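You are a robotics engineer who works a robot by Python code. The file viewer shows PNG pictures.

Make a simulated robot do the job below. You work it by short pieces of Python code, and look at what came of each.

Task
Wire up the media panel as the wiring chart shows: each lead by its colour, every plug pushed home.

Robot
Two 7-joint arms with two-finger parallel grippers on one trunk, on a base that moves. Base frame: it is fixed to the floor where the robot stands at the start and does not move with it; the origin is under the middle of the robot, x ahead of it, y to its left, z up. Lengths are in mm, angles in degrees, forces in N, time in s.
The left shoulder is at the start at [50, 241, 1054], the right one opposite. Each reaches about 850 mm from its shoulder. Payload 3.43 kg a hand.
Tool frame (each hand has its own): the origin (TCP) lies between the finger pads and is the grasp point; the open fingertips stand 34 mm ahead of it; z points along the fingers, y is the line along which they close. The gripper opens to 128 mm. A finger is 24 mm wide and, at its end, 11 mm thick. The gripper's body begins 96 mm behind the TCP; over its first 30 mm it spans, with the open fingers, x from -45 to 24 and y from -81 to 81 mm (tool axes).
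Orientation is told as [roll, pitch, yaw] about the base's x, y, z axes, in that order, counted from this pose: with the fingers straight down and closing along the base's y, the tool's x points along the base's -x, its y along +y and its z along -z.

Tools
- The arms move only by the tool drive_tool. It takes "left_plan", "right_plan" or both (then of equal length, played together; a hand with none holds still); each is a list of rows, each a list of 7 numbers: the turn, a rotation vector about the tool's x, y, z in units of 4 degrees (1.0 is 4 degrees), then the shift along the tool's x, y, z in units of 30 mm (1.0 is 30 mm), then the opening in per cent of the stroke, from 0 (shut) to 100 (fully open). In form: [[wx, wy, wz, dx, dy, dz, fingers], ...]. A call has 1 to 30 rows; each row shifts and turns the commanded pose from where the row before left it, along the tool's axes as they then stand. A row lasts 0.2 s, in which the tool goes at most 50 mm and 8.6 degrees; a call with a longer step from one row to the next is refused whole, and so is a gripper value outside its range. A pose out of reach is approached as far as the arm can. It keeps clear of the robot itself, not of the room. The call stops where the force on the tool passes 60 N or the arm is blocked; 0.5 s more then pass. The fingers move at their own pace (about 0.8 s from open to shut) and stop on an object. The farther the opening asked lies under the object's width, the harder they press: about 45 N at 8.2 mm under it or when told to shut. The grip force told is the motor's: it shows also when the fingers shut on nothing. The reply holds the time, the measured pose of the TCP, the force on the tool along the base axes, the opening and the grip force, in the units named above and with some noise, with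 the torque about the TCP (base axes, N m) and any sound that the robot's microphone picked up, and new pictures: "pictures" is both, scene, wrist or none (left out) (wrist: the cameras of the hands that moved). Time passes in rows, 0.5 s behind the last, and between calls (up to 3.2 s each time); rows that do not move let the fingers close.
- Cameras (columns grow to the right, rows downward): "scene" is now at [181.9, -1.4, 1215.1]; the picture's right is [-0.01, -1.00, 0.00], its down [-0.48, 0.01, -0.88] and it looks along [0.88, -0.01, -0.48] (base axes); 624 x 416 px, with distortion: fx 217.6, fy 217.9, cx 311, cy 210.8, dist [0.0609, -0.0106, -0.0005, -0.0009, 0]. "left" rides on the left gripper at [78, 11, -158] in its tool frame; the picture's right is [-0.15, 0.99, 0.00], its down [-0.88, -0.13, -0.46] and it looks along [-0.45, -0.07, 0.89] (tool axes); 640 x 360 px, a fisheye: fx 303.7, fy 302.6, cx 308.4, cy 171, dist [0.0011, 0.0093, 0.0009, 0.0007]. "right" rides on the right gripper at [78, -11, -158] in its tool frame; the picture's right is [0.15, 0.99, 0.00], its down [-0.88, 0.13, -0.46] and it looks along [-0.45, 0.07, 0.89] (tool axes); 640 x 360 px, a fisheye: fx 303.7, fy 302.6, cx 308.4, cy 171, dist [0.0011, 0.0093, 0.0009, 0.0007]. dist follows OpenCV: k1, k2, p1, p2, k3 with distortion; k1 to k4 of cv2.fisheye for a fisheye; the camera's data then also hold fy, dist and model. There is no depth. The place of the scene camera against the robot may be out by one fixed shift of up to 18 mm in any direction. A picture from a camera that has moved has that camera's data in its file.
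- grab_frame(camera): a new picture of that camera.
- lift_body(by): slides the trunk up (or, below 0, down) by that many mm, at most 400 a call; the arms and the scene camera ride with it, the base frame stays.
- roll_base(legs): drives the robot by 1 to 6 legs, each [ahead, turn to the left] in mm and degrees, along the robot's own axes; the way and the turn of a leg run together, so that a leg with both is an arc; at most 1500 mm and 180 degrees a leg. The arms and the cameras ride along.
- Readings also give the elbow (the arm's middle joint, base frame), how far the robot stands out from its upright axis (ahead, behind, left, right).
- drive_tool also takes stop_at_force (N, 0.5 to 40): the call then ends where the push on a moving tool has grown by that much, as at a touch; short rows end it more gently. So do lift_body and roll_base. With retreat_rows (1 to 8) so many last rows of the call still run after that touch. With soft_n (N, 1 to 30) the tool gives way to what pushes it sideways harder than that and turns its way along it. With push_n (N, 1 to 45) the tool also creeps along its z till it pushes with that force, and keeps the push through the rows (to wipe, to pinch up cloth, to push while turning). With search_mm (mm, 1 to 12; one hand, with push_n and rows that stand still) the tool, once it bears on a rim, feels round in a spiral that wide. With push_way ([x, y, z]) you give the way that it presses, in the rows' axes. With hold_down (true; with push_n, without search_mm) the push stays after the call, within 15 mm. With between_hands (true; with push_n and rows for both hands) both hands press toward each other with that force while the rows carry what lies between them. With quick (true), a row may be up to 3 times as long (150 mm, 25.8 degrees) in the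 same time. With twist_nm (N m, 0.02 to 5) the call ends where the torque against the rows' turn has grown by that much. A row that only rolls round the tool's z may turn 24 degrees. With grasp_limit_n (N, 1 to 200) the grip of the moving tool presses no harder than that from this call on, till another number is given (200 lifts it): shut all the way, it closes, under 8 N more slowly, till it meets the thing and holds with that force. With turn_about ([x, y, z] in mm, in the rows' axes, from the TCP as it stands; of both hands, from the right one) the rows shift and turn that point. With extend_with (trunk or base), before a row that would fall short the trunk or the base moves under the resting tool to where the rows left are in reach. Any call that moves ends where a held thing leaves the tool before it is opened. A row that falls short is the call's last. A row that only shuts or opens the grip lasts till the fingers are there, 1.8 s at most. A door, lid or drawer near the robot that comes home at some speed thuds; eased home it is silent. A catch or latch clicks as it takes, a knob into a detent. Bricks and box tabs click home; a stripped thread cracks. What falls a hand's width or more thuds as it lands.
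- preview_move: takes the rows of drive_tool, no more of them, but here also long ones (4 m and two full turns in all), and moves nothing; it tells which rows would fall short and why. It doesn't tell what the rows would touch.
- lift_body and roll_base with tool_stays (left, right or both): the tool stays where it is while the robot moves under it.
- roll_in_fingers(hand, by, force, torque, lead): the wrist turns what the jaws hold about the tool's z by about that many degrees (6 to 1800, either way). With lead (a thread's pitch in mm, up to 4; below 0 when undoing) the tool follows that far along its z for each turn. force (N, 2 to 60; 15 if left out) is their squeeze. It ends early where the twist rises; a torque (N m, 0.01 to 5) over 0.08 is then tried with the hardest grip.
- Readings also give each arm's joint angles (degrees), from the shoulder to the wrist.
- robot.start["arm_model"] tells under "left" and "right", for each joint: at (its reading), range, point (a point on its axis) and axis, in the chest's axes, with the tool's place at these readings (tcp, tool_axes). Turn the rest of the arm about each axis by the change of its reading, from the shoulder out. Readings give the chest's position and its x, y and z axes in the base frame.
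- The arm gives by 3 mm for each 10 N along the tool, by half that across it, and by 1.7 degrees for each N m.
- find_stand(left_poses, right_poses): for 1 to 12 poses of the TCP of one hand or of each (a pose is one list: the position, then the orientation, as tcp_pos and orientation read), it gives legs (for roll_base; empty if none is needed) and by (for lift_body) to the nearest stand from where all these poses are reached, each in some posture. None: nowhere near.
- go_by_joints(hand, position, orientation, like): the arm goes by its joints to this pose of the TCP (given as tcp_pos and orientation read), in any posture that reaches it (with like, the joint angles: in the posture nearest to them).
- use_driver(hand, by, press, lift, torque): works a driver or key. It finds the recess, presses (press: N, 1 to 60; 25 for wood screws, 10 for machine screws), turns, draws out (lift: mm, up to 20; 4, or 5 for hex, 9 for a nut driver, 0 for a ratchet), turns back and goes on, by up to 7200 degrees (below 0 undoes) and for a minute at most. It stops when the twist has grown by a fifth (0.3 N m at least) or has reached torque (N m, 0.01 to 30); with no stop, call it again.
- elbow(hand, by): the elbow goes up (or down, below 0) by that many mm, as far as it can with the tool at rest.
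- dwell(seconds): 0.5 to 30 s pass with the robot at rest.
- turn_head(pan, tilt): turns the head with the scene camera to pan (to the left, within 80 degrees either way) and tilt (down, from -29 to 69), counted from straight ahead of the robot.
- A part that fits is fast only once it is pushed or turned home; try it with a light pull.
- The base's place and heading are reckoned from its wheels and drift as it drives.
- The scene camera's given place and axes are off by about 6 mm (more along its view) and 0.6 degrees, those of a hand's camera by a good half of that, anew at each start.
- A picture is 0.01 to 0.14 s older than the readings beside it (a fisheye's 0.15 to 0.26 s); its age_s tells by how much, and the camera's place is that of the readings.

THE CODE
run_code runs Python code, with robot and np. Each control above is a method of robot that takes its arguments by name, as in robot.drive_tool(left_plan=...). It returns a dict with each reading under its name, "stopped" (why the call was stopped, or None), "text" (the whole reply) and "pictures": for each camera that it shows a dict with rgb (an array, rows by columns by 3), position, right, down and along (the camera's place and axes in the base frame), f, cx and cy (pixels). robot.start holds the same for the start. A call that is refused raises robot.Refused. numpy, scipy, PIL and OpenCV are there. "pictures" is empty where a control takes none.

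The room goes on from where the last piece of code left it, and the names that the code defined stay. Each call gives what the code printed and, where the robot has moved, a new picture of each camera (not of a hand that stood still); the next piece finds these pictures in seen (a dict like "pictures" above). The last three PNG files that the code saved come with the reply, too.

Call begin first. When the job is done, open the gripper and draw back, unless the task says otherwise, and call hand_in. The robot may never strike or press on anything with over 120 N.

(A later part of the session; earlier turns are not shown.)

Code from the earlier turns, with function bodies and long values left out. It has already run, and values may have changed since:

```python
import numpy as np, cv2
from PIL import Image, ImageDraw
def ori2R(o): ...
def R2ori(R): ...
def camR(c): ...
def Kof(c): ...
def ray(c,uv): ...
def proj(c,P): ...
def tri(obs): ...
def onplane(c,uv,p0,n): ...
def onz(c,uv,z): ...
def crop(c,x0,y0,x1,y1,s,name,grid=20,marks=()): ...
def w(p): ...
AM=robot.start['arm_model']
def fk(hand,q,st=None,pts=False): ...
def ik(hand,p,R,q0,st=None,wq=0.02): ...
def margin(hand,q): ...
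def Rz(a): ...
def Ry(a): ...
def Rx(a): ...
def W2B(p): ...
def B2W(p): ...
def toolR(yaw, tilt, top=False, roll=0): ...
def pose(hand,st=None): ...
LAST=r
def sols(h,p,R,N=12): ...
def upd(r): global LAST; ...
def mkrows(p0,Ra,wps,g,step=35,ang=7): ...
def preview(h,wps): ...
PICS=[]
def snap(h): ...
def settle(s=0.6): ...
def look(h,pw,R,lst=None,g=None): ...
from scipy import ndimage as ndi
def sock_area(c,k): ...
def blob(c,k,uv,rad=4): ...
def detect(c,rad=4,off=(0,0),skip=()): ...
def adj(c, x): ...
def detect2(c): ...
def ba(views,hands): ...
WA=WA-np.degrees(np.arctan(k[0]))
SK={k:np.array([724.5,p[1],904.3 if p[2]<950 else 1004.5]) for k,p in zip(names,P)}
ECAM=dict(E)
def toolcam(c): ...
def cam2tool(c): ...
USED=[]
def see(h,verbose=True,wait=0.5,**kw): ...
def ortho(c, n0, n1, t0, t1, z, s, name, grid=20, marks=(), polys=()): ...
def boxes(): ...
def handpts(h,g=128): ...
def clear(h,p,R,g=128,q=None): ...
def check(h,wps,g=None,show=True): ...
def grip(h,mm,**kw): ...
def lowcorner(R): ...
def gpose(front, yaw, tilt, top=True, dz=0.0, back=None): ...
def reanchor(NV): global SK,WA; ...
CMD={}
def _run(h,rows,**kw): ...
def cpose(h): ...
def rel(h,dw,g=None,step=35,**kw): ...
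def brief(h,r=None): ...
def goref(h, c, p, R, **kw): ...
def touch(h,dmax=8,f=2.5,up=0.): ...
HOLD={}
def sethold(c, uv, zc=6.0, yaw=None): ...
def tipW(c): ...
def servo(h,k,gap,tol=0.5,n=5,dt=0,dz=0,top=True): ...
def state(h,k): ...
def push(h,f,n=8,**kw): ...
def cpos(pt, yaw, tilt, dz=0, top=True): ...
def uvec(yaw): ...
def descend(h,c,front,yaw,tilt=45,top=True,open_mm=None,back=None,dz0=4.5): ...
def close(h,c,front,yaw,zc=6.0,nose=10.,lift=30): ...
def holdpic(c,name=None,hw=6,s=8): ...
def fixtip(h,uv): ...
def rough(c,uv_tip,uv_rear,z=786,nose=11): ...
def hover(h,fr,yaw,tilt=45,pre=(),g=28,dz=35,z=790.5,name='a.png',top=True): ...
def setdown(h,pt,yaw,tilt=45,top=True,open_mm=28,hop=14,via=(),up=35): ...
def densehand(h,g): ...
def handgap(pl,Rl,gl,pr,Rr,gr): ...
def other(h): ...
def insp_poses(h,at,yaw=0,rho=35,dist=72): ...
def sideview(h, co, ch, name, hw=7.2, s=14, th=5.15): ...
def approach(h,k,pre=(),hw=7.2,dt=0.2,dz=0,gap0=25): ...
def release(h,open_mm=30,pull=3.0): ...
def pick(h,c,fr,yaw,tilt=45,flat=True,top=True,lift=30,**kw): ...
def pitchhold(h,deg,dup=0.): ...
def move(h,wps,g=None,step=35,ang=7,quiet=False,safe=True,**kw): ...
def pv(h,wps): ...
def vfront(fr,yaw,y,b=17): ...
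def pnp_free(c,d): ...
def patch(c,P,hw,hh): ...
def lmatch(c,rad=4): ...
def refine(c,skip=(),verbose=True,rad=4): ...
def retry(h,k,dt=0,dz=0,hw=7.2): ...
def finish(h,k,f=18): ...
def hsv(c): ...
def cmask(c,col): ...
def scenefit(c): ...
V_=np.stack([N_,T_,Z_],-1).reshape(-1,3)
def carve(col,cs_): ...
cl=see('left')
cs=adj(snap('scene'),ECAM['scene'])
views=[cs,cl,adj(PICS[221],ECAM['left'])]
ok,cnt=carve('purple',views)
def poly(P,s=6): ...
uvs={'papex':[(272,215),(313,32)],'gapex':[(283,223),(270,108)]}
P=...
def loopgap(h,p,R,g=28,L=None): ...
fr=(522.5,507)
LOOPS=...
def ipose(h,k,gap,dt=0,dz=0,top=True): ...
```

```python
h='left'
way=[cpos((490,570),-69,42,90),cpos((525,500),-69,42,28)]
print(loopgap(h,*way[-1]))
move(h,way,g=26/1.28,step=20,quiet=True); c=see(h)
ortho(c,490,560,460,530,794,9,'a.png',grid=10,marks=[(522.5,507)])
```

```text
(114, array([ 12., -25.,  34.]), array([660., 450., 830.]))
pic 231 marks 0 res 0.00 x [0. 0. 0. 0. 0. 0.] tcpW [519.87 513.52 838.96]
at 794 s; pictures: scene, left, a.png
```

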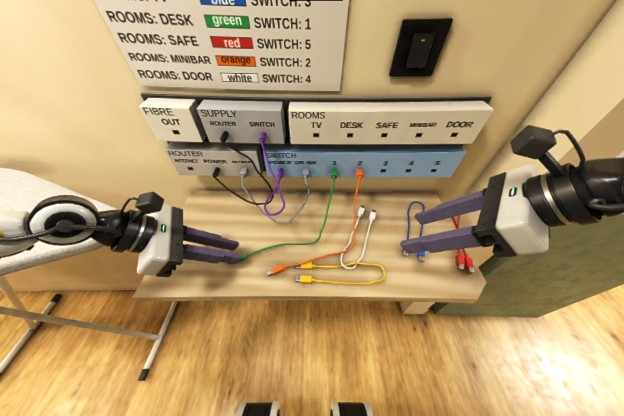

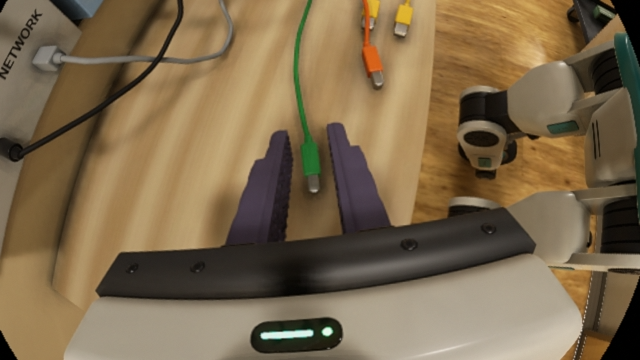

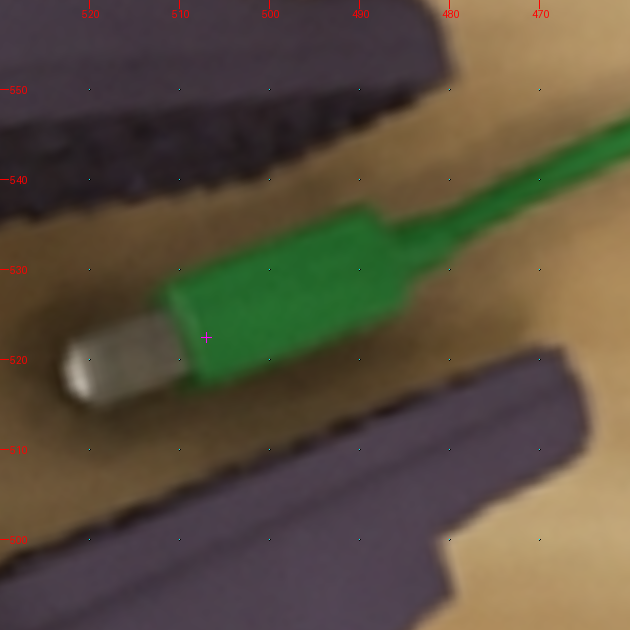

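```python
move(h,[cpos((525.7,501),-69,42,5)],step=8,quiet=True); touch(h,dmax=9); grip(h,0); brief(h)
rel(h,(0,0,8),step=5)
setdown(h,(478,486),-76,42,hop=8,open_mm=24,up=30)
c=see(h); ortho(c,445,515,450,520,794,9,'a.png',grid=10)
```

```text
touch True corner [524.88 499.69 779.33] F [0.29 0.41 0.6 ]
left W[521.8 513.5 813.3] F[ 0.   0.6 -0.2] w11.6 g45.3 q[  81   70 -107  116  -79   31  -38] elb[ 269.  858. 1103.]
touch True corner [478.26 486.32 780.23] F [0.48 0.47 0.7 ]
pic 232 marks 0 res 0.00 x [0. 0. 0. 0. 0. 0.] tcpW [474.64 501.61 843.49]
at 805 s; pictures: scene, left, a.png
```

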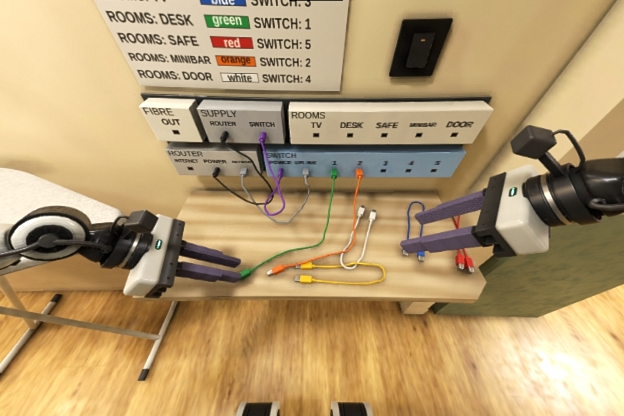

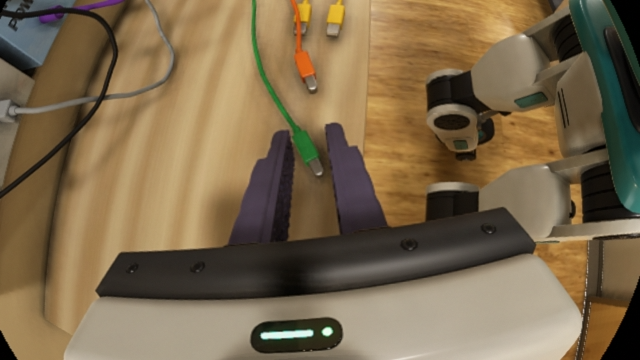

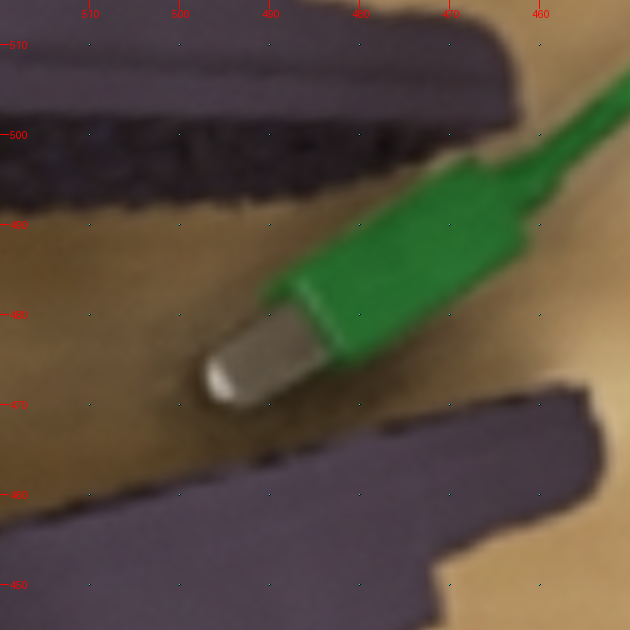

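```python
move('left',[cpos((470,560),-72,45,80),(W2B((450,650,930)),toolR(-65,55,True))],step=20,quiet=True); brief('left')
fr=(479.7,483.5); py=124
for yaw in (100,106,112):
    for tilt in (42,46,50,55):
        p,R=gpose(vfront(fr,py,yaw),yaw,tilt,True,0)
        print(yaw,tilt,loopgap('right',p,R),loopgap('right',p+[0,0,25],R)[0])
```

```text
left W[448.9 649.6 930.9] F[-0.4 -0.1  0.2] w23.5 g0.0 q[ 86 107 -99 120 -41  52 -77] elb[  77.  873. 1127.]
100 42 (15, array([ 24.,  81., -96.]), array([584., 413., 913.])) 2
100 46 (17, array([ 24.,  81., -96.]), array([584., 413., 913.])) 4
100 50 (22, array([ 24.,  81., -96.]), array([589., 413., 911.])) 6
100 55 (31, array([ 24.,  81., -96.]), array([594., 412., 910.])) 14
106 42 (10, array([  24.  ,   60.75, -126.  ]), array([567., 414., 918.])) 5
106 46 (12, array([  24.,   81., -126.]), array([589., 413., 911.])) 4
106 50 (17, array([  24.,   81., -126.]), array([594., 412., 910.])) 3
106 55 (26, array([ 24.,  81., -96.]), array([600., 412., 908.])) 4
112 42 (8, array([  24. ,   40.5, -126. ]), array([556., 414., 922.])) 3
112 46 (7, array([  24.  ,   60.75, -126.  ]), array([578., 413., 915.])) 5
112 50 (6, array([  24.,   81., -126.]), array([600., 412., 908.])) 6
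112 55 (15, array([  24.,   81., -126.]), array([606., 411., 908.])) 6
at 807 s; pictures: scene, left
```

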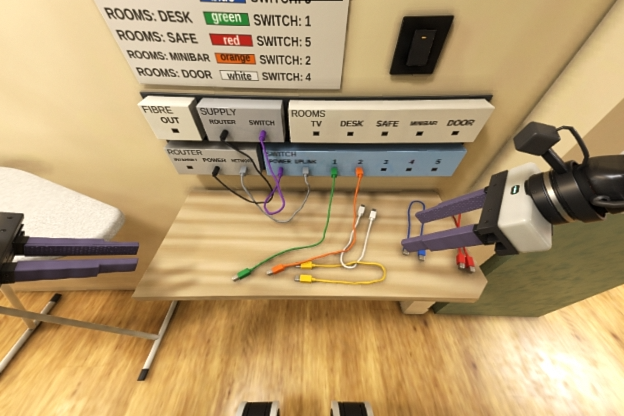

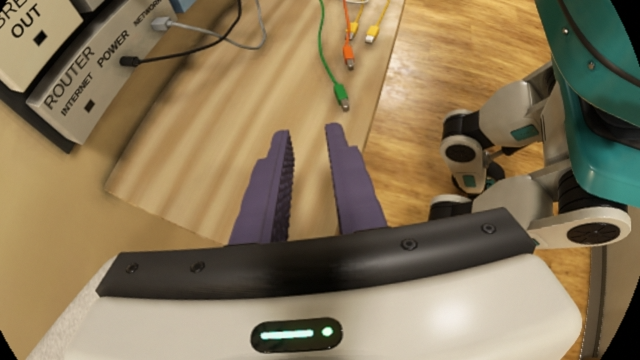

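```python
h='right'
pre=[cpos((460,290),80,45,70),cpos((440,440),92,48,28)]
vf=vfront(fr,py,106)
way=pre+[gpose(vf,106,48,True,21)]
print(pv(h,way)); print([loopgap(h,*w)[0] for w in way])
grip(h,28)
move(h,way,step=20,quiet=True,stop_at_force=None) if False else move(h,way,step=20,quiet=True)
brief(h); c=see(h); m=np.array(fr)-10*uvec(py)[:2]
ortho(c,m[0]-35,m[0]+35,m[1]-35,m[1]+35,794.3,9,'a.png',grid=10,marks=[fr])
```

```text
every row is in reach
[129, 35, 4]
right W[495.2 450.5 832.2] F[-1.7  0.4 -0.5] w28.5 g0.0 q[  79   19 -100   90  -62   40  -55] elb[ 444.    5. 1065.]
pic 233 marks 1 res 0.02 x [-0.09  0.37  0.38 -0.03 -0.04  0.03] tcpW [494.6  450.69 831.78]
at 814 s; pictures: scene, right, a.png
```

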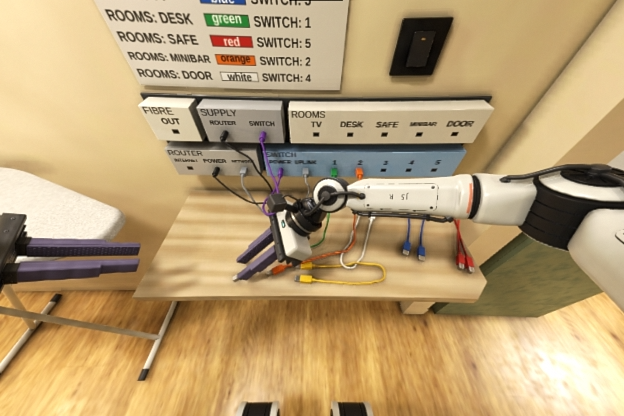

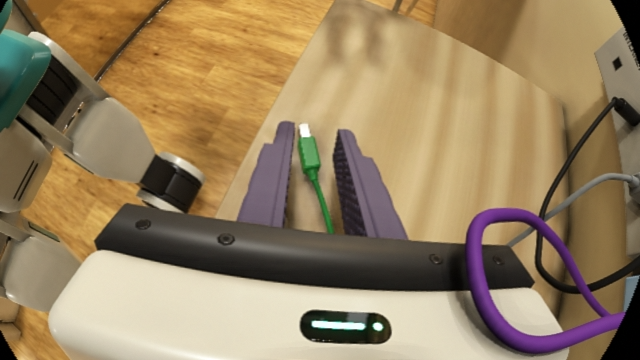

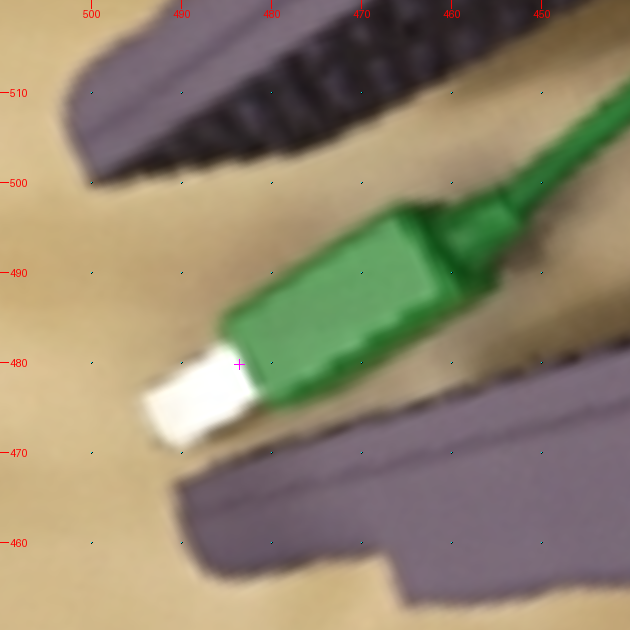

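```python
fr=(480.0,482.6); py=121; vf=vfront(fr,py,106,b=13)
c=descend(h,c,vf,106,48)
m=np.array(fr)-10*uvec(py)[:2]
I1=ortho(c,m[0]-32,m[0]+32,m[1]-32,m[1]+32,794.3,7.5,None,grid=10,marks=[fr,vf])
c2=close(h,c,vf,106,zc=7.25,nose=12,lift=15)
I2=holdpic(c2,s=6,hw=5.35).crop((0,0,480,480))
Image.fromarray(np.hstack([I1,I2])).save('a.png')
```

```text
touch True corner [485.97 466.29 780.39] F [-0.51 -0.05  0.6 ]
corner [486.87 465.83 780.52] front ahead 18.5 left -1.4 0
right W[490.7 449.7 812.2] F[ 0.2 -1.1 -0.1] w12.2 g45.2 q[  76   19 -101   89  -63   39  -57] elb[ 443.   11. 1054.]
width 12.2 F [ 0.07  0.44 -0.6 ]
at 821 s; pictures: scene, right, a.png
```

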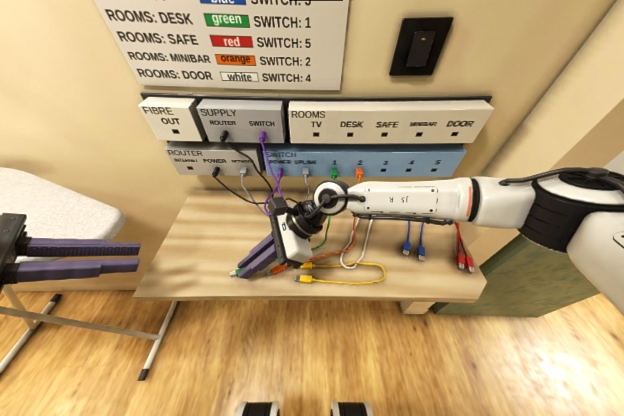

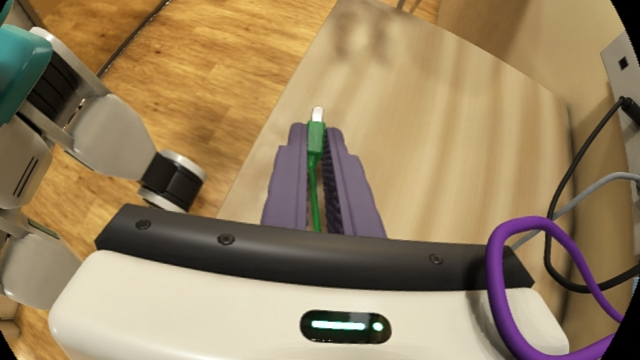

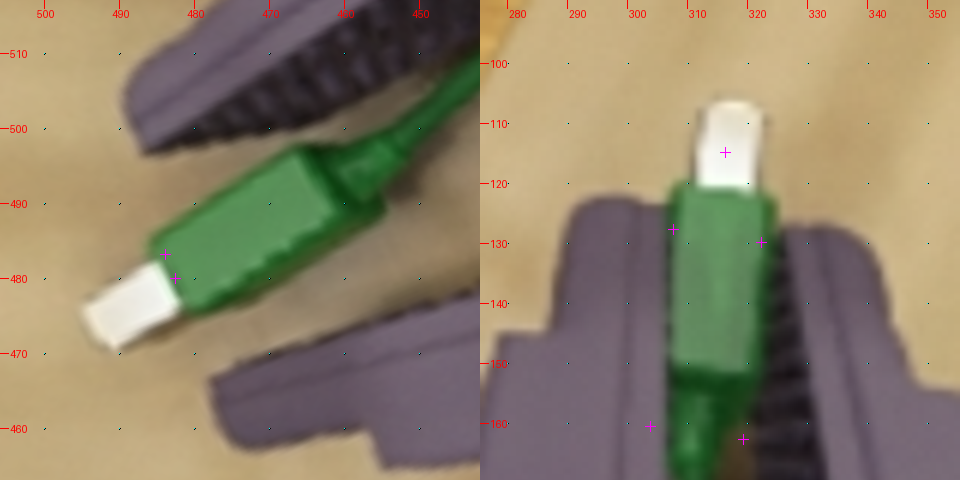

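```python
way=[cpos((440,450),94,48,22),cpos((425,425),88,48,45),cpos((425,400),85,48,130)]
print([loopgap(h,*w)[0] for w in way]); print(pv(h,way))
move(h,way,step=12,quiet=True); brief(h)
def holdpic(c,name=None,hw=6,s=8):
    h=c['hand']; H=HOLD[h]; y=np.array([0,1.,0]); tc=toolcam(c)
    f=H['tip']-H['u']*H['nose']
    if H.get('roll'): hw,up,nw,nh=5.6,7.25,4,5.8
    elif hw>6: up,nw,nh=5.35,5.8,4
    else: up,nw,nh=0,2.6,0
    pts=[H['tip']]+[f-H['u']*a+y*b*hw+H['up']*up for a in (0,25.5) for b in (-1,1)]+[H['tip']+y*b*nw+H['up']*nh for b in (-1,1)]
    uv=proj(tc,pts); x,yy=uv[0].round()
    return crop(c,x-40,yy-25,x+40,yy+65,s,name,grid=10,marks=uv)
HOLD[h]['roll']=90
c=see(h); holdpic(c,'a.png')
```

```text
[30, 56, 78]
every row is in reach
right W[422.1 384.  941.4] F[-0.3  1.  -0.4] w11.9 g45.2 q[ 102   37 -108  132 -102   29   16] elb[ 402.  -86. 1170.]
pic 237 marks 5 res 0.14 x [-0.41  0.23  0.78  0.07 -0.04  0.12] tcpW [422.46 383.61 940.99]
at 825 s; pictures: scene, right, a.png
```

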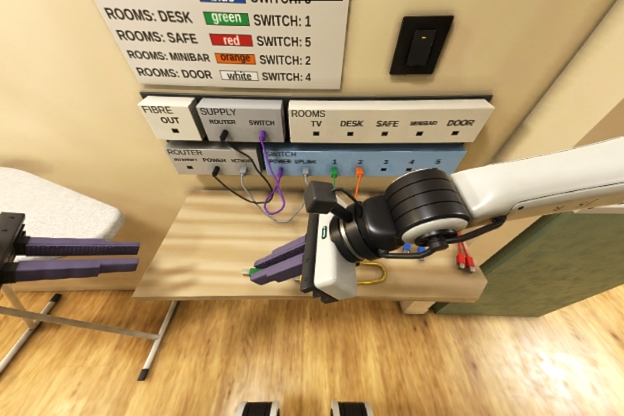

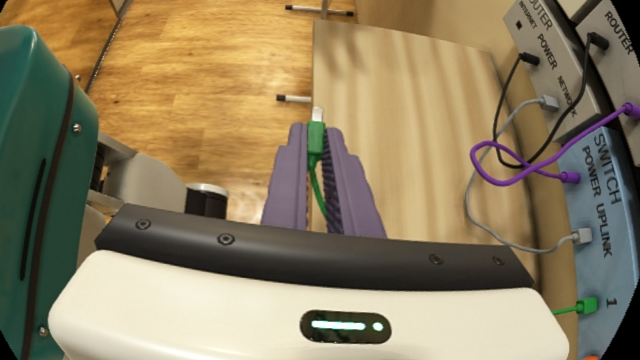

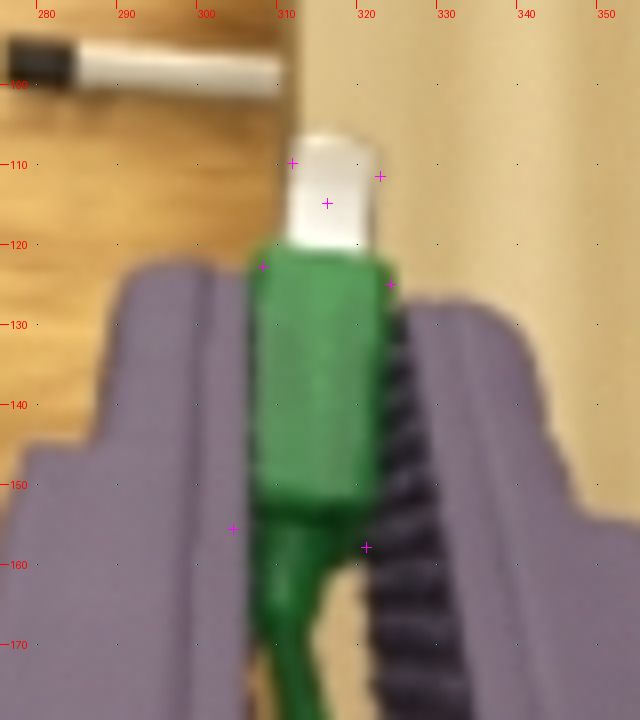

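```python
HOLD[h]['tip']=HOLD[h]['tip']+2.2*HOLD[h]['u']
def tpose(h,tip,yaw,roll=0,dtilt=0):
    H=HOLD[h]; tilt=np.degrees(np.arcsin(H['u'][2]))+dtilt; R=toolR(yaw,tilt,True,roll=roll)
    return W2B(tip)-R@H['tip'],R
way=[tpose(h,(470,330,980),65,5),tpose(h,(560,260,1004),30,35),tpose(h,(630,235,1004),5,70),ipose(h,'desk',45)]
print(pv(h,way)); check(h,way); print([loopgap(h,*w,g=12)[0] for w in way])
move(h,way,step=15,ang=5); c=see(h); print(tipW(c))
```

```text
every row is in reach
check [(61.4, ('panel', 'finger')), (101.9, ('wall', 'finger')), (122.9, ('sw', 'finger')), (138.0, ('panel', 'cam'))] ikerr 0.0 margin 0 q [  28.   58.  -42.  122. -164.   10.  135.]
[115, 148, 157, 137]
right W[ 629.6  206.  1005.8] F[ 0.2 -0.8  0.1] w11.9 g45.6 q[  28   58  -41  122 -165   10  135] elb[ 243. -168.  977.]
   err 1.9 mm 0.5 deg
pic 238 marks 7 res 0.43 x [ 1.22  0.7  -0.63 -0.15  0.05  0.17] tcpW [ 629.29  204.92 1004.42]
(array([ 679.25,  229.28, 1004.91]), array([ 1., -0.,  0.]))
at 833 s; pictures: scene, right
```

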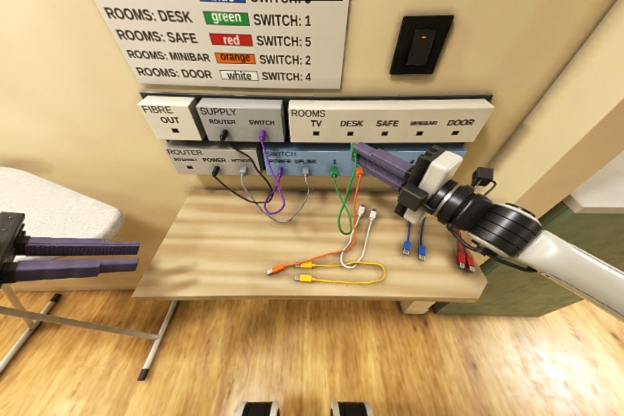

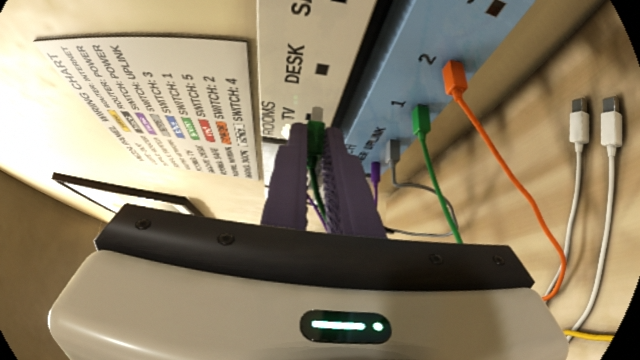

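```python
r=upd(robot.elbow(hand='right',by=90)); brief(h); CMD.pop(h,None)
c=see(h); print(tipW(c))
```

```text
right W[ 629.5  205.8 1005.8] F[-0.  -0.3 -1.1] w11.9 g45.6 q[  28   58  -41  122 -165   10  135] elb[ 242. -166.  976.] | right hand out of reach, approached as far as the arm can: row 1
pic 239 marks 7 res 0.41 x [ 1.22  0.7  -0.53 -0.17  0.06  0.17] tcpW [ 629.29  204.92 1004.5 ]
(array([ 679.25,  229.31, 1004.99]), array([1., 0., 0.]))
at 834 s; pictures: scene
```

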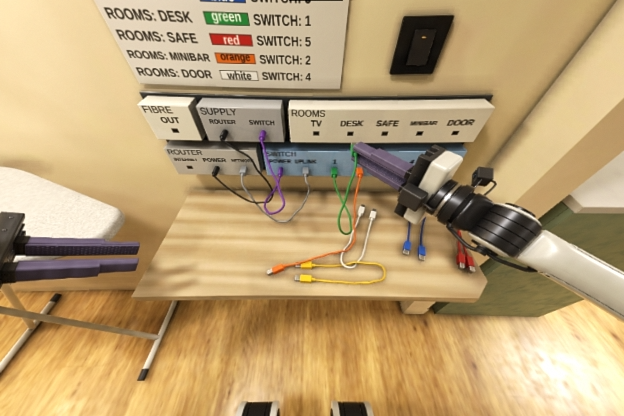

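```python
t=pv(h,[ipose(h,'desk',20),ipose(h,'desk',0),ipose(h,'desk',-15)]); print(t)
check(h,[ipose(h,'desk',20),ipose(h,'desk',0),ipose(h,'desk',-12)])
if 'every row' in t:
    d=approach(h,'desk',hw=5.6); print(d)
```

```text
every row is in reach
check [(4.4, ('panel', 'finger')), (44.9, ('wall', 'finger')), (81.0, ('panel', 'cam')), (90.1, ('sw', 'finger'))] ikerr 0.0 margin 3 q [  43.   55.  -54.  110. -159.    6.  134.]
check [(41.4, ('panel', 'finger')), (81.9, ('wall', 'finger')), (110.0, ('sw', 'finger')), (118.0, ('panel', 'cam'))] ikerr 0.0 margin 2 q [  34.   57.  -46.  118. -162.    9.  134.]
servo 5 err [21.88  0.93  2.21] yaw 0.0 pitch -0.3 roll -57.3
servo 5 err [-0.84 -0.54  0.32] yaw 0.1 pitch -0.2 roll -57.3
servo 5 err [ 0.46 -0.4  -0.4 ] yaw 0.1 pitch -0.2 roll -57.3
right W[ 680.   207.7 1005.4] F[-0.3  0.   0. ] w11.9 g45.1 q[  37   53  -47  111 -141    7  113] elb[ 277. -149.  978.] | stopped in row 17 (right hand): the force on the tool changed by as much as was asked; the commanded pose now lies on the row's line, as far along as the tool got
nose - socket [ 4.43 -0.2   0.1 ] 4 F [-0.15  0.48  0.3 ]
[ 4.43 -0.2   0.1 ]
at 842 s; pictures: scene, right, a.png
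```

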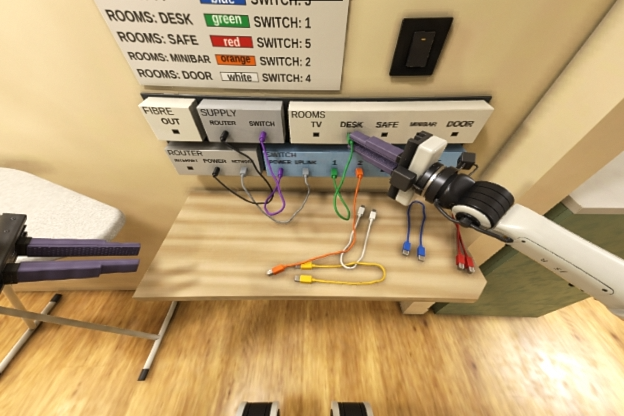

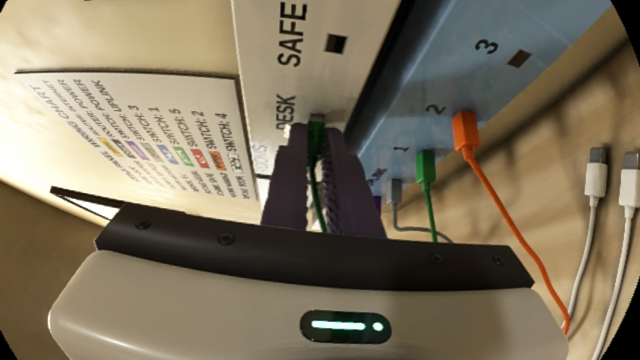

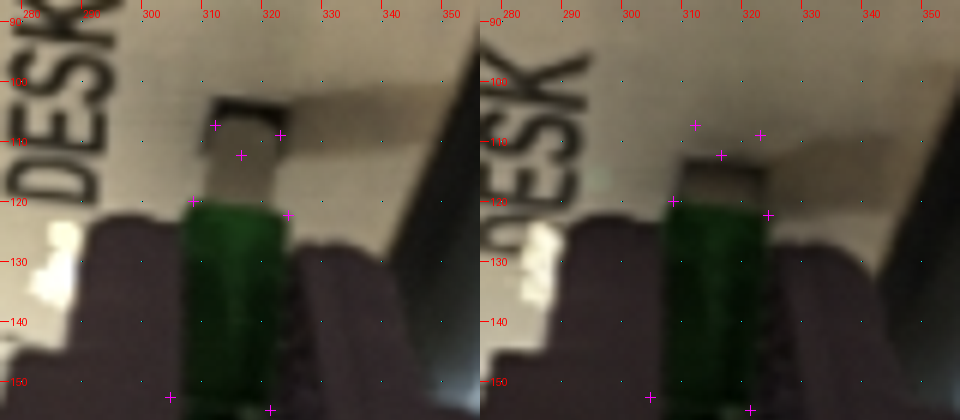

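```python
r=push(h,18,n=10); c=state(h,'desk'); d=tipW(c)[0]-SK['desk']; holdpic(c,'a.png',s=6)
if 'snap' in r['text'] and d[0]>9:
    release(h,open_mm=24); USED.append('desk')
    c=see(h,verbose=False)
```

```text
right W[ 685.4  206.6 1004.5] F[-17.3  -3.9  -1.5] w11.9 g45.5 q[  41   54  -51  109 -139    5  112] elb[ 286. -148.  985.] | heard: snap
nose - socket [10.36  0.06  0.  ] 6 F [-17.7   -4.73  -0.7 ]
pull [3.99 0.31 1.3 ] moved [-1.74  0.19  0.  ] []
re-push [-9.33 -1.99  0.6 ]
right W[ 685.9  207.  1006.4] F[-1.4  0.2 -0.2] w23.7 g0.1 q[  39   53  -49  110 -139    7  111] elb[ 285. -149.  982.]
at 850 s; pictures: scene, right, a.png
```

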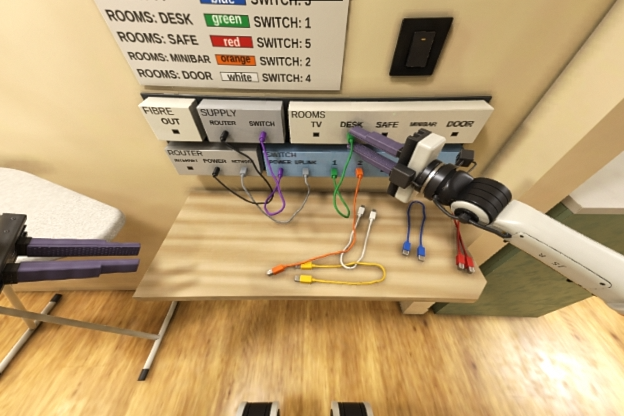

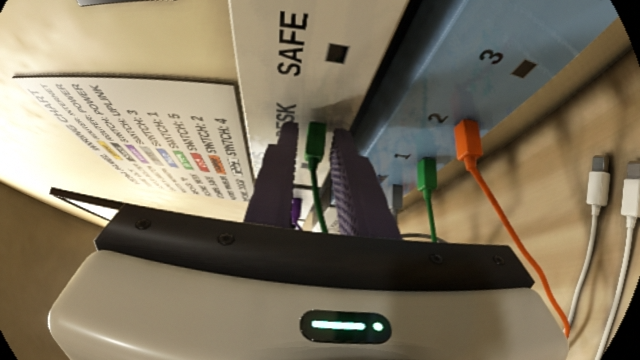

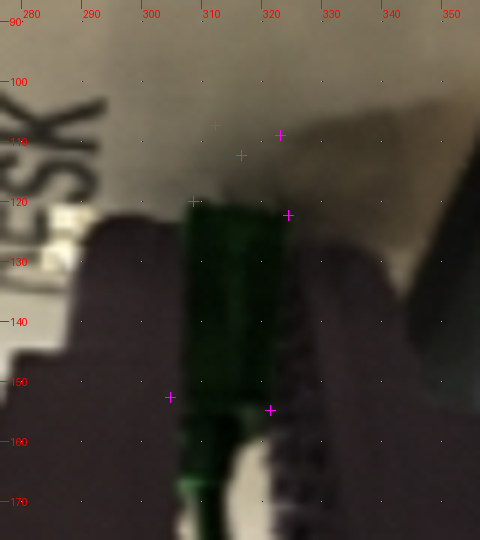

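```python
r=rel(h,(-15,-28,0),step=4,stop_at_force=3); brief(h)
c=see(h,verbose=False); uv=proj(c,W2B(SK['desk'])); crop(c,uv[0]-45,uv[1]-30,uv[0]+45,uv[1]+50,5,'a.png',grid=0,marks=proj(c,[W2B(SK['desk']+[-a,-7.25,b*5.6]) for a in (0,25.5) for b in (-1,1)]))
if not r['stopped']:
    r=rel(h,(-60,-60,10),step=12)
    way=[(W2B((560,90,1040)),toolR(10,48,True,roll=45)),(W2B((520,90,1000)),toolR(35,42,True))]
    print(pv(h,way)); move(h,way,step=15)
```

```text
right W[ 670.2  180.  1005.1] F[ 0.5 -0.7  0.7] w23.7 g0.1 q[  38   60  -49  112 -136    2  111] elb[ 263. -168. 1001.]
right hand would fall short: row 2, 3, 4, 5, 6, 7, 8 (row 2: joint 5 at its end (1 is at the shoulder); short by 11.0 mm and 7.0 degrees; another posture of the arm reaches the last pose; with extend_with the robot looks for a place from which the rows are in reach)
right W[ 596.6  111.  1020.6] F[ 1.3 -0.3  0.1] w23.7 g0.1 q[  63   87  -77  124 -165   -6  144] elb[ 184. -215. 1113.] | right hand out of reach, approached as far as the arm can: row 3 (row 3: joint 5 at its end (1 is at the shoulder); short by 7.0 mm and 6.0 degrees)
   err 82.0 mm 83.8 deg
Traceback (most recent call last):
  File "code141", line 6, in <module>
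    print(pv(h,way)); move(h,way,step=15)
                      ~~~~^^^^^^^^^^^^^^^
  File "code79", line 16, in move
    if e>9 or ea>4: raise RuntimeError('fell short')
                    ^^^^^^^^^^^^^^^^^^^^^^^^^^^^^^^^
RuntimeError: fell short
at 855 s; pictures: scene, right, a.png
```

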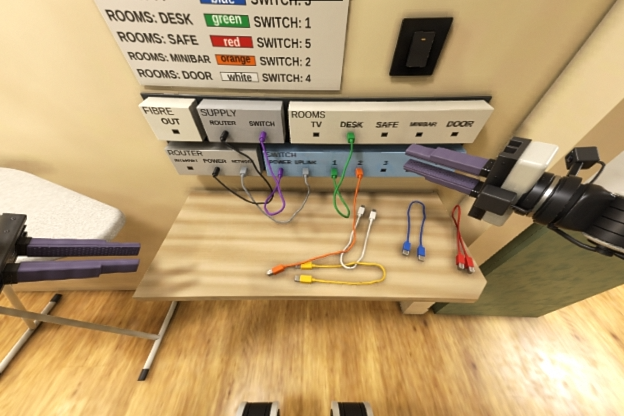

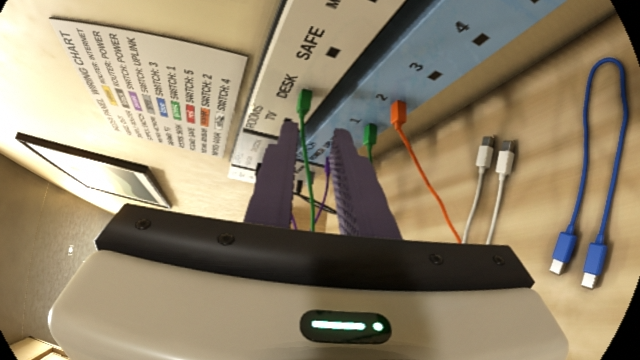

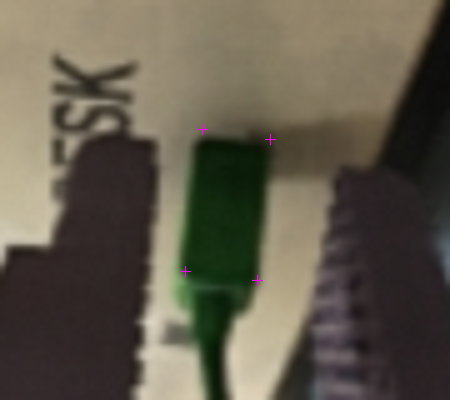

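```python
def go(h,wps,**kw):
    t=pv(h,wps)
    if 'every row' not in t: raise RuntimeError(t)
    return move(h,wps,**kw)
q0=np.array(LAST['right_joint angles'])
pt,Rt=W2B((520,90,1000)),toolR(45,42,True)
q1,e=ik(h,pt,Rt,np.array([110,80,-115,125,-90,35,0.])); print(q1,e)
qa=q0+np.array([0,0,0,0,2,20,0]); 
way=[fk(h,qa)[:2]]+[fk(h,qa+(q1-qa)*s)[:2] for s in (.2,.4,.6,.8,1)]
for p,R in way: print(B2W(p).round(),B2W(R[:,2]).round(2),clear(h,p,R,24)[:1])
print(pv(h,way))
```

```text
[ 118.14   87.09 -108.    131.65  -82.05   54.61   -0.24] 0.003905485557998404
[633.  46. 988.] [ 0.87  0.41 -0.28] [(52.9, 'panel', 'finger')]
[635.  36. 999.] [ 0.87  0.34 -0.35] [(51.3, 'panel', 'finger')]
[ 626.   35. 1001.] [ 0.84  0.31 -0.45] [(63.0, 'panel', 'finger')]
[603.  45. 998.] [ 0.76  0.33 -0.56] [(85.2, 'panel', 'finger')]
[568.  64. 996.] [ 0.64  0.39 -0.66] [(118.2, 'panel', 'finger')]
[ 520.   90. 1000.] [ 0.47  0.47 -0.74] [(165.8, 'panel', 'finger')]
every row is in reach
at 855 s; pictures: scene
```

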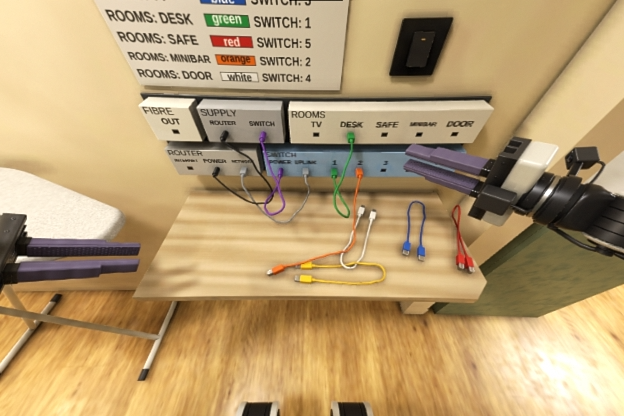

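```python
go(h,way,step=15,ang=5)
c=see(h); cs=adj(snap('scene'),ECAM['scene'])
ortho(cs,430,770,-100,470,784,2.4,'a.png',grid=40)
ortho(c,430,770,-100,470,784,2.4,'b.png',grid=40)
```

```text
right W[ 519.5   89.4 1000.5] F[ 0.7  0.2 -0.3] w23.7 g0.1 q[ 77  87 -64 132 -82  58   0] elb[ 184. -218. 1120.]
   err 0.9 mm 0.3 deg
pic 247 marks 9 res 0.26 x [ 0.3   0.25  0.39 -0.03  0.04  0.06] tcpW [ 519.77   88.75 1000.93]
at 862 s; pictures: scene, right, a.png, b.png
```

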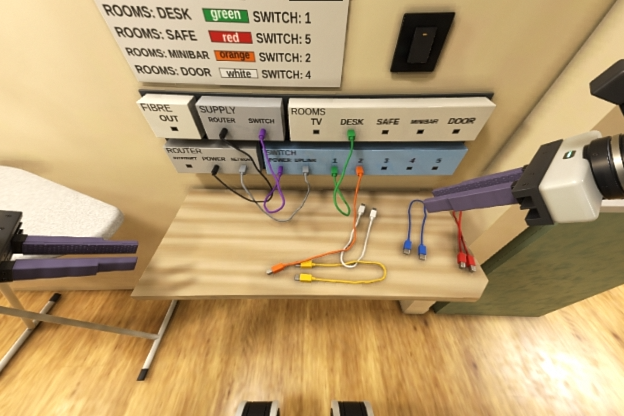

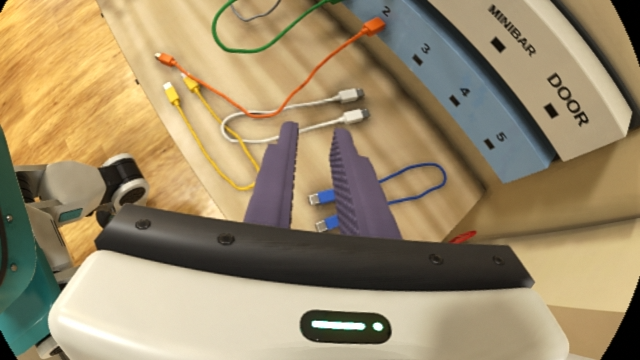

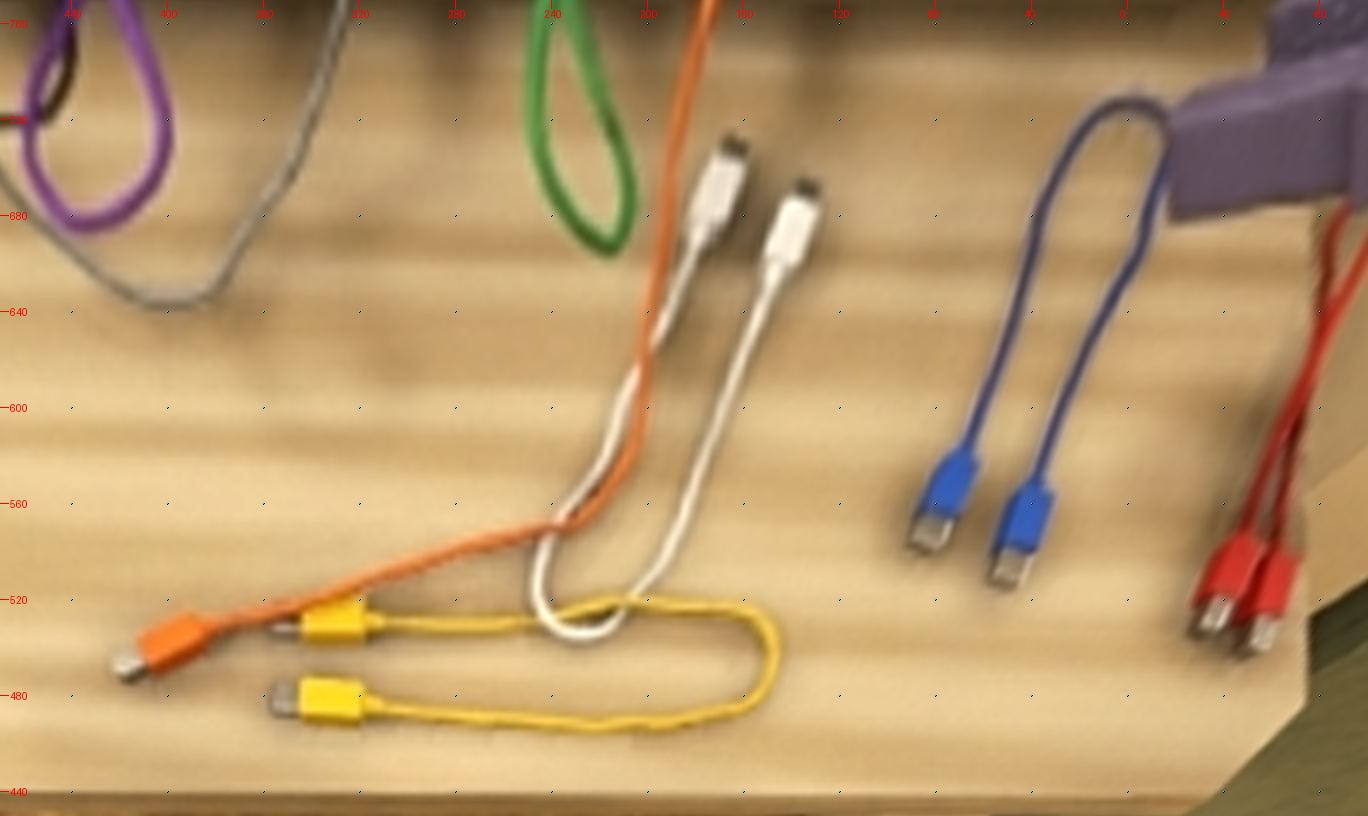

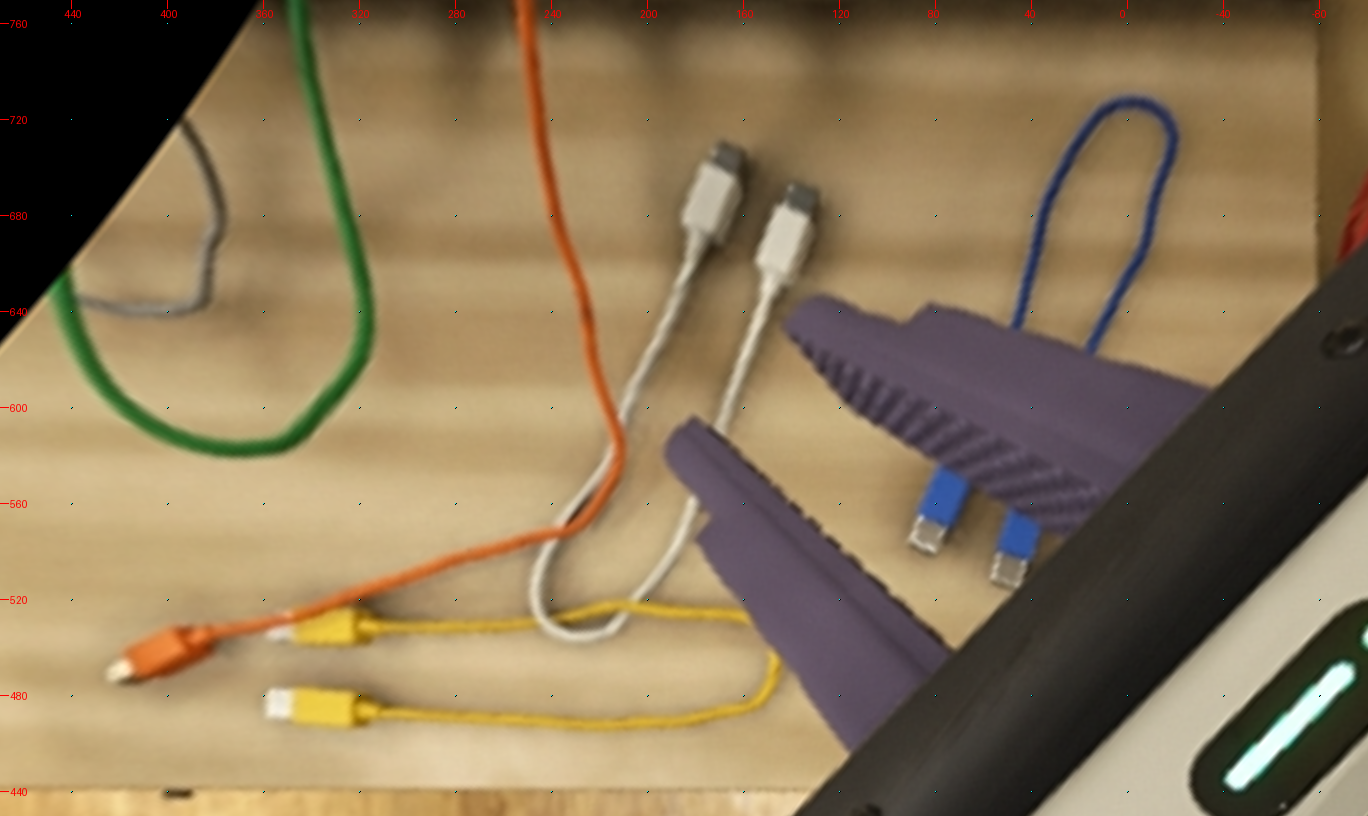

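```python
cl=see('left')
def carve(col,cs_,n=(490,700),t=(-60,640),z=(782,1030),tol=2.0,st=3.):
    N_,T_,Z_=np.meshgrid(np.arange(*n,st),np.arange(*t,st),np.arange(*z,st),indexing='ij')
    V_=np.stack([N_,T_,Z_],-1).reshape(-1,3); VB=V_@Rz(WA).T
    ok=np.ones(len(V_),bool); cnt=np.zeros(len(V_))
    for c in cs_:
        d=ndi.distance_transform_edt(~cmask(c,col)); uv=proj(c,VB).round().astype(int); Hh,Ww=d.shape
        ins=(uv[:,0]>=0)&(uv[:,0]<Ww)&(uv[:,1]>=0)&(uv[:,1]<(Hh if c['hand']=='scene' else 200))
        if c['hand']!='scene': ins&=~((uv[:,1]>118)&(abs(uv[:,0]-312)<75))
        dd=d[uv[:,1].clip(0,Hh-1),uv[:,0].clip(0,Ww-1)]
        ok&=~ins|(dd<tol); cnt+=ins
    return V_[ok&(cnt>=min(3,len(cs_)))]
P=carve('green',[cs,c,cl],t=(180,320))
for n in range(490,700,15):
    Q=P[(P[:,0]>=n)&(P[:,0]<n+15)]
    if len(Q): print(n,len(Q),Q.min(0),Q.max(0))
print(B2W(tri([(cs,(346,216)),(c,(235,51))])[0]))
Image.fromarray(cl['rgb']).resize((1280,720),Image.LANCZOS).save('a.png')
```

```text
pic 249 marks 5 res 0.25 x [-0.1   0.57 -1.22  0.09 -0.01 -0.06] tcpW [449.54 650.59 929.46]
[552.87 247.54 912.11]
at 862 s; pictures: scene, a.png
```

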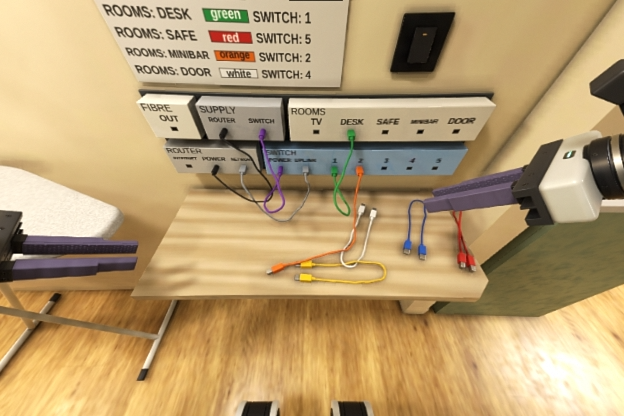

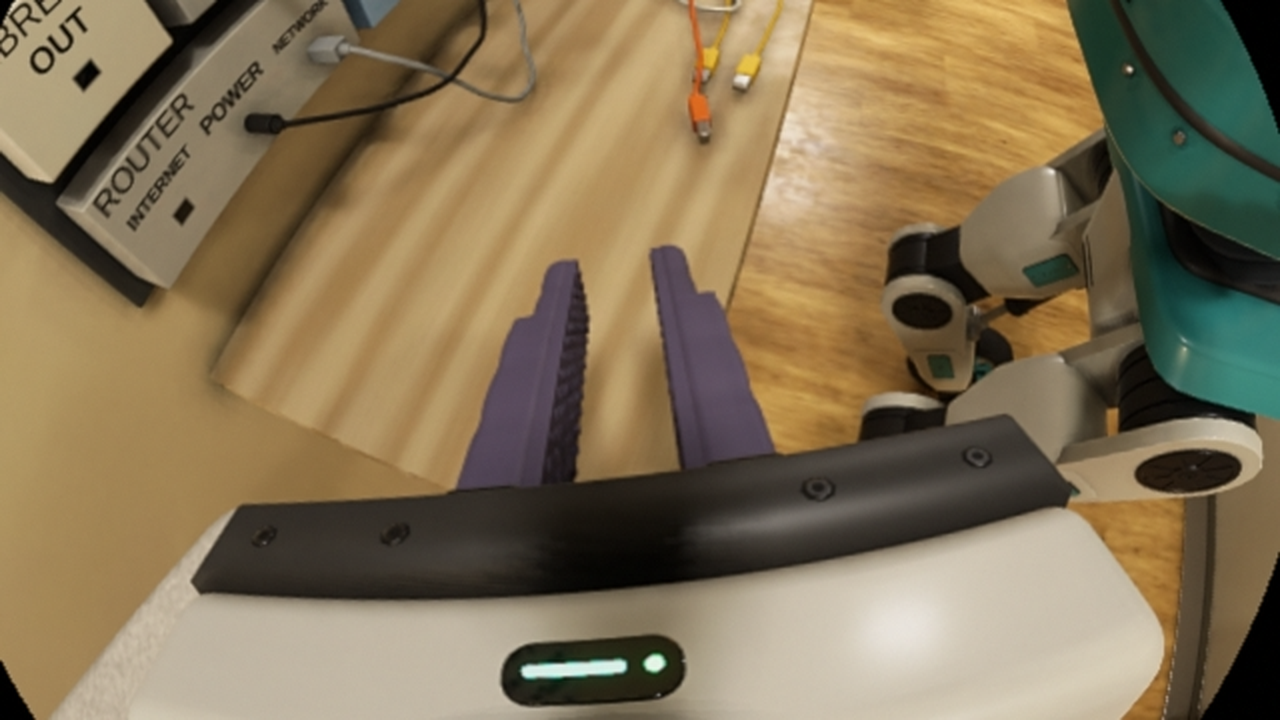

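```python
P=carve('green',[cs,c],t=(180,320))
for n in range(535,700,25):
    Q=P[(P[:,0]>=n)&(P[:,0]<n+12)]
    if len(Q): print(n,len(Q),Q.min(0),Q.max(0))
GL=poly([(700,231,1004),(640,240,980),(575,258,950),(552,250,915),(575,238,885),(620,245,888),(700,259,904)])
LOOPS=np.vstack([LOOPS,GL])
fr=(497,410); py=112
for yaw in (90,96,102):
    for tilt in (30,35,40,45):
        p,R=gpose(vfront(fr,py,yaw),yaw,tilt,True,0)
        print(yaw,tilt,loopgap('right',p,R),loopgap('right',p+[0,0,22],R)[0])
for tilt in (32,36,40):
    R2=toolR(0,tilt,True,roll=90); p2=W2B(SK['minibar']+[12,0,0])-R2@np.array([17,0,48.])
    way=[(W2B((560,130,1010)),toolR(25,tilt,True,roll=35)),(W2B((620,60,1004)),R2),(p2,R2)]
    print(pv('right',way)); check('right',way,g=20)
```

```text
535 95 [535. 243. 923.] [544. 270. 959.]
560 91 [562. 237. 896.] [571. 276. 971.]
585 46 [586. 237. 875.] [595. 258. 905.]
610 78 [610. 243. 869.] [619. 264. 908.]
635 103 [637. 249. 872.] [646. 264. 914.]
660 148 [661. 240. 884.] [670. 264. 935.]
685 95 [685. 234. 890.] [694. 264. 929.]
90 30 (16, array([ -45.  ,   60.75, -150.  ]), array([561., 253., 928.])) 13
90 35 (11, array([ -45. ,   40.5, -150. ]), array([552., 250., 915.])) 3
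90 40 (4, array([ -45.  ,   60.75, -150.  ]), array([562., 245., 902.])) 8
90 45 (3, array([ -45.,   81., -150.]), array([586., 240., 886.])) 9
96 30 (20, array([ -45. ,   40.5, -150. ]), array([558., 252., 924.])) 17
96 35 (13, array([ -45. ,   40.5, -150. ]), array([555., 251., 919.])) 9
96 40 (6, array([   0.,    0., -181.]), array([561., 253., 928.])) 2
96 45 (-3, array([   0.,    0., -181.]), array([555., 251., 919.])) 4
102 30 (20, array([   0.,    0., -181.]), array([575., 258., 950.])) 22
102 35 (7, array([   0.,    0., -181.]), array([569., 256., 941.])) 14
102 40 (-6, array([   0.,    0., -181.]), array([564., 254., 932.])) 4
102 45 (-16, array([   0.,    0., -181.]), array([558., 252., 924.])) -3
every row is in reach
check [(-45.0, ('stub', 'cam')), (-0.5, ('panel', 'finger')), (8.3, ('stub', 'wrist')), (18.3, ('stub', 'arm'))] ikerr 0.0 margin 19 q [ 55.  65. -62.  77.  -7.  50.  -9.]
every row is in reach
check [(-27.1, ('stub', 'cam')), (0.1, ('panel', 'finger')), (25.5, ('stub', 'wrist')), (35.5, ('stub', 'arm'))] ikerr 0.0 margin 18 q [ 55.  68. -63.  83.  -3.  42. -12.]
every row is in reach
check [(-9.7, ('stub', 'cam')), (0.6, ('panel', 'finger')), (41.1, ('wall', 'finger')), (43.1, ('stub', 'wrist'))] ikerr 0.0 margin 17 q [ 55.  70. -65.  88.   3.  35. -17.]
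at 862 s; pictures: scene
```

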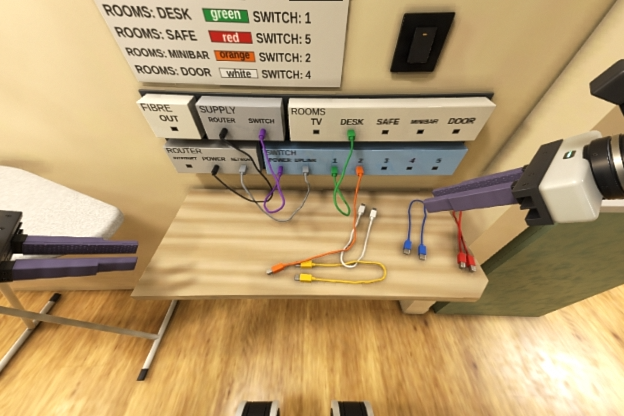

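```python
h='left'
way=[cpos((470,520),-70,45,80),cpos((500,402),-68,42,28)]
print([loopgap(h,*w) for w in way])
go(h,way,g=26/1.28,step=20,quiet=True); c=see(h)
ortho(c,465,535,365,435,794,9,'a.png',grid=10,marks=[(497,410)])
```

```text
[(118, array([ 12., -25.,  34.]), array([545., 415., 925.])), (60, array([ 12., -33., -44.]), array([545., 415., 925.]))]
pic 250 marks 0 res 0.00 x [0. 0. 0. 0. 0. 0.] tcpW [493.38 414.45 842.51]
at 866 s; pictures: scene, left, a.png
```

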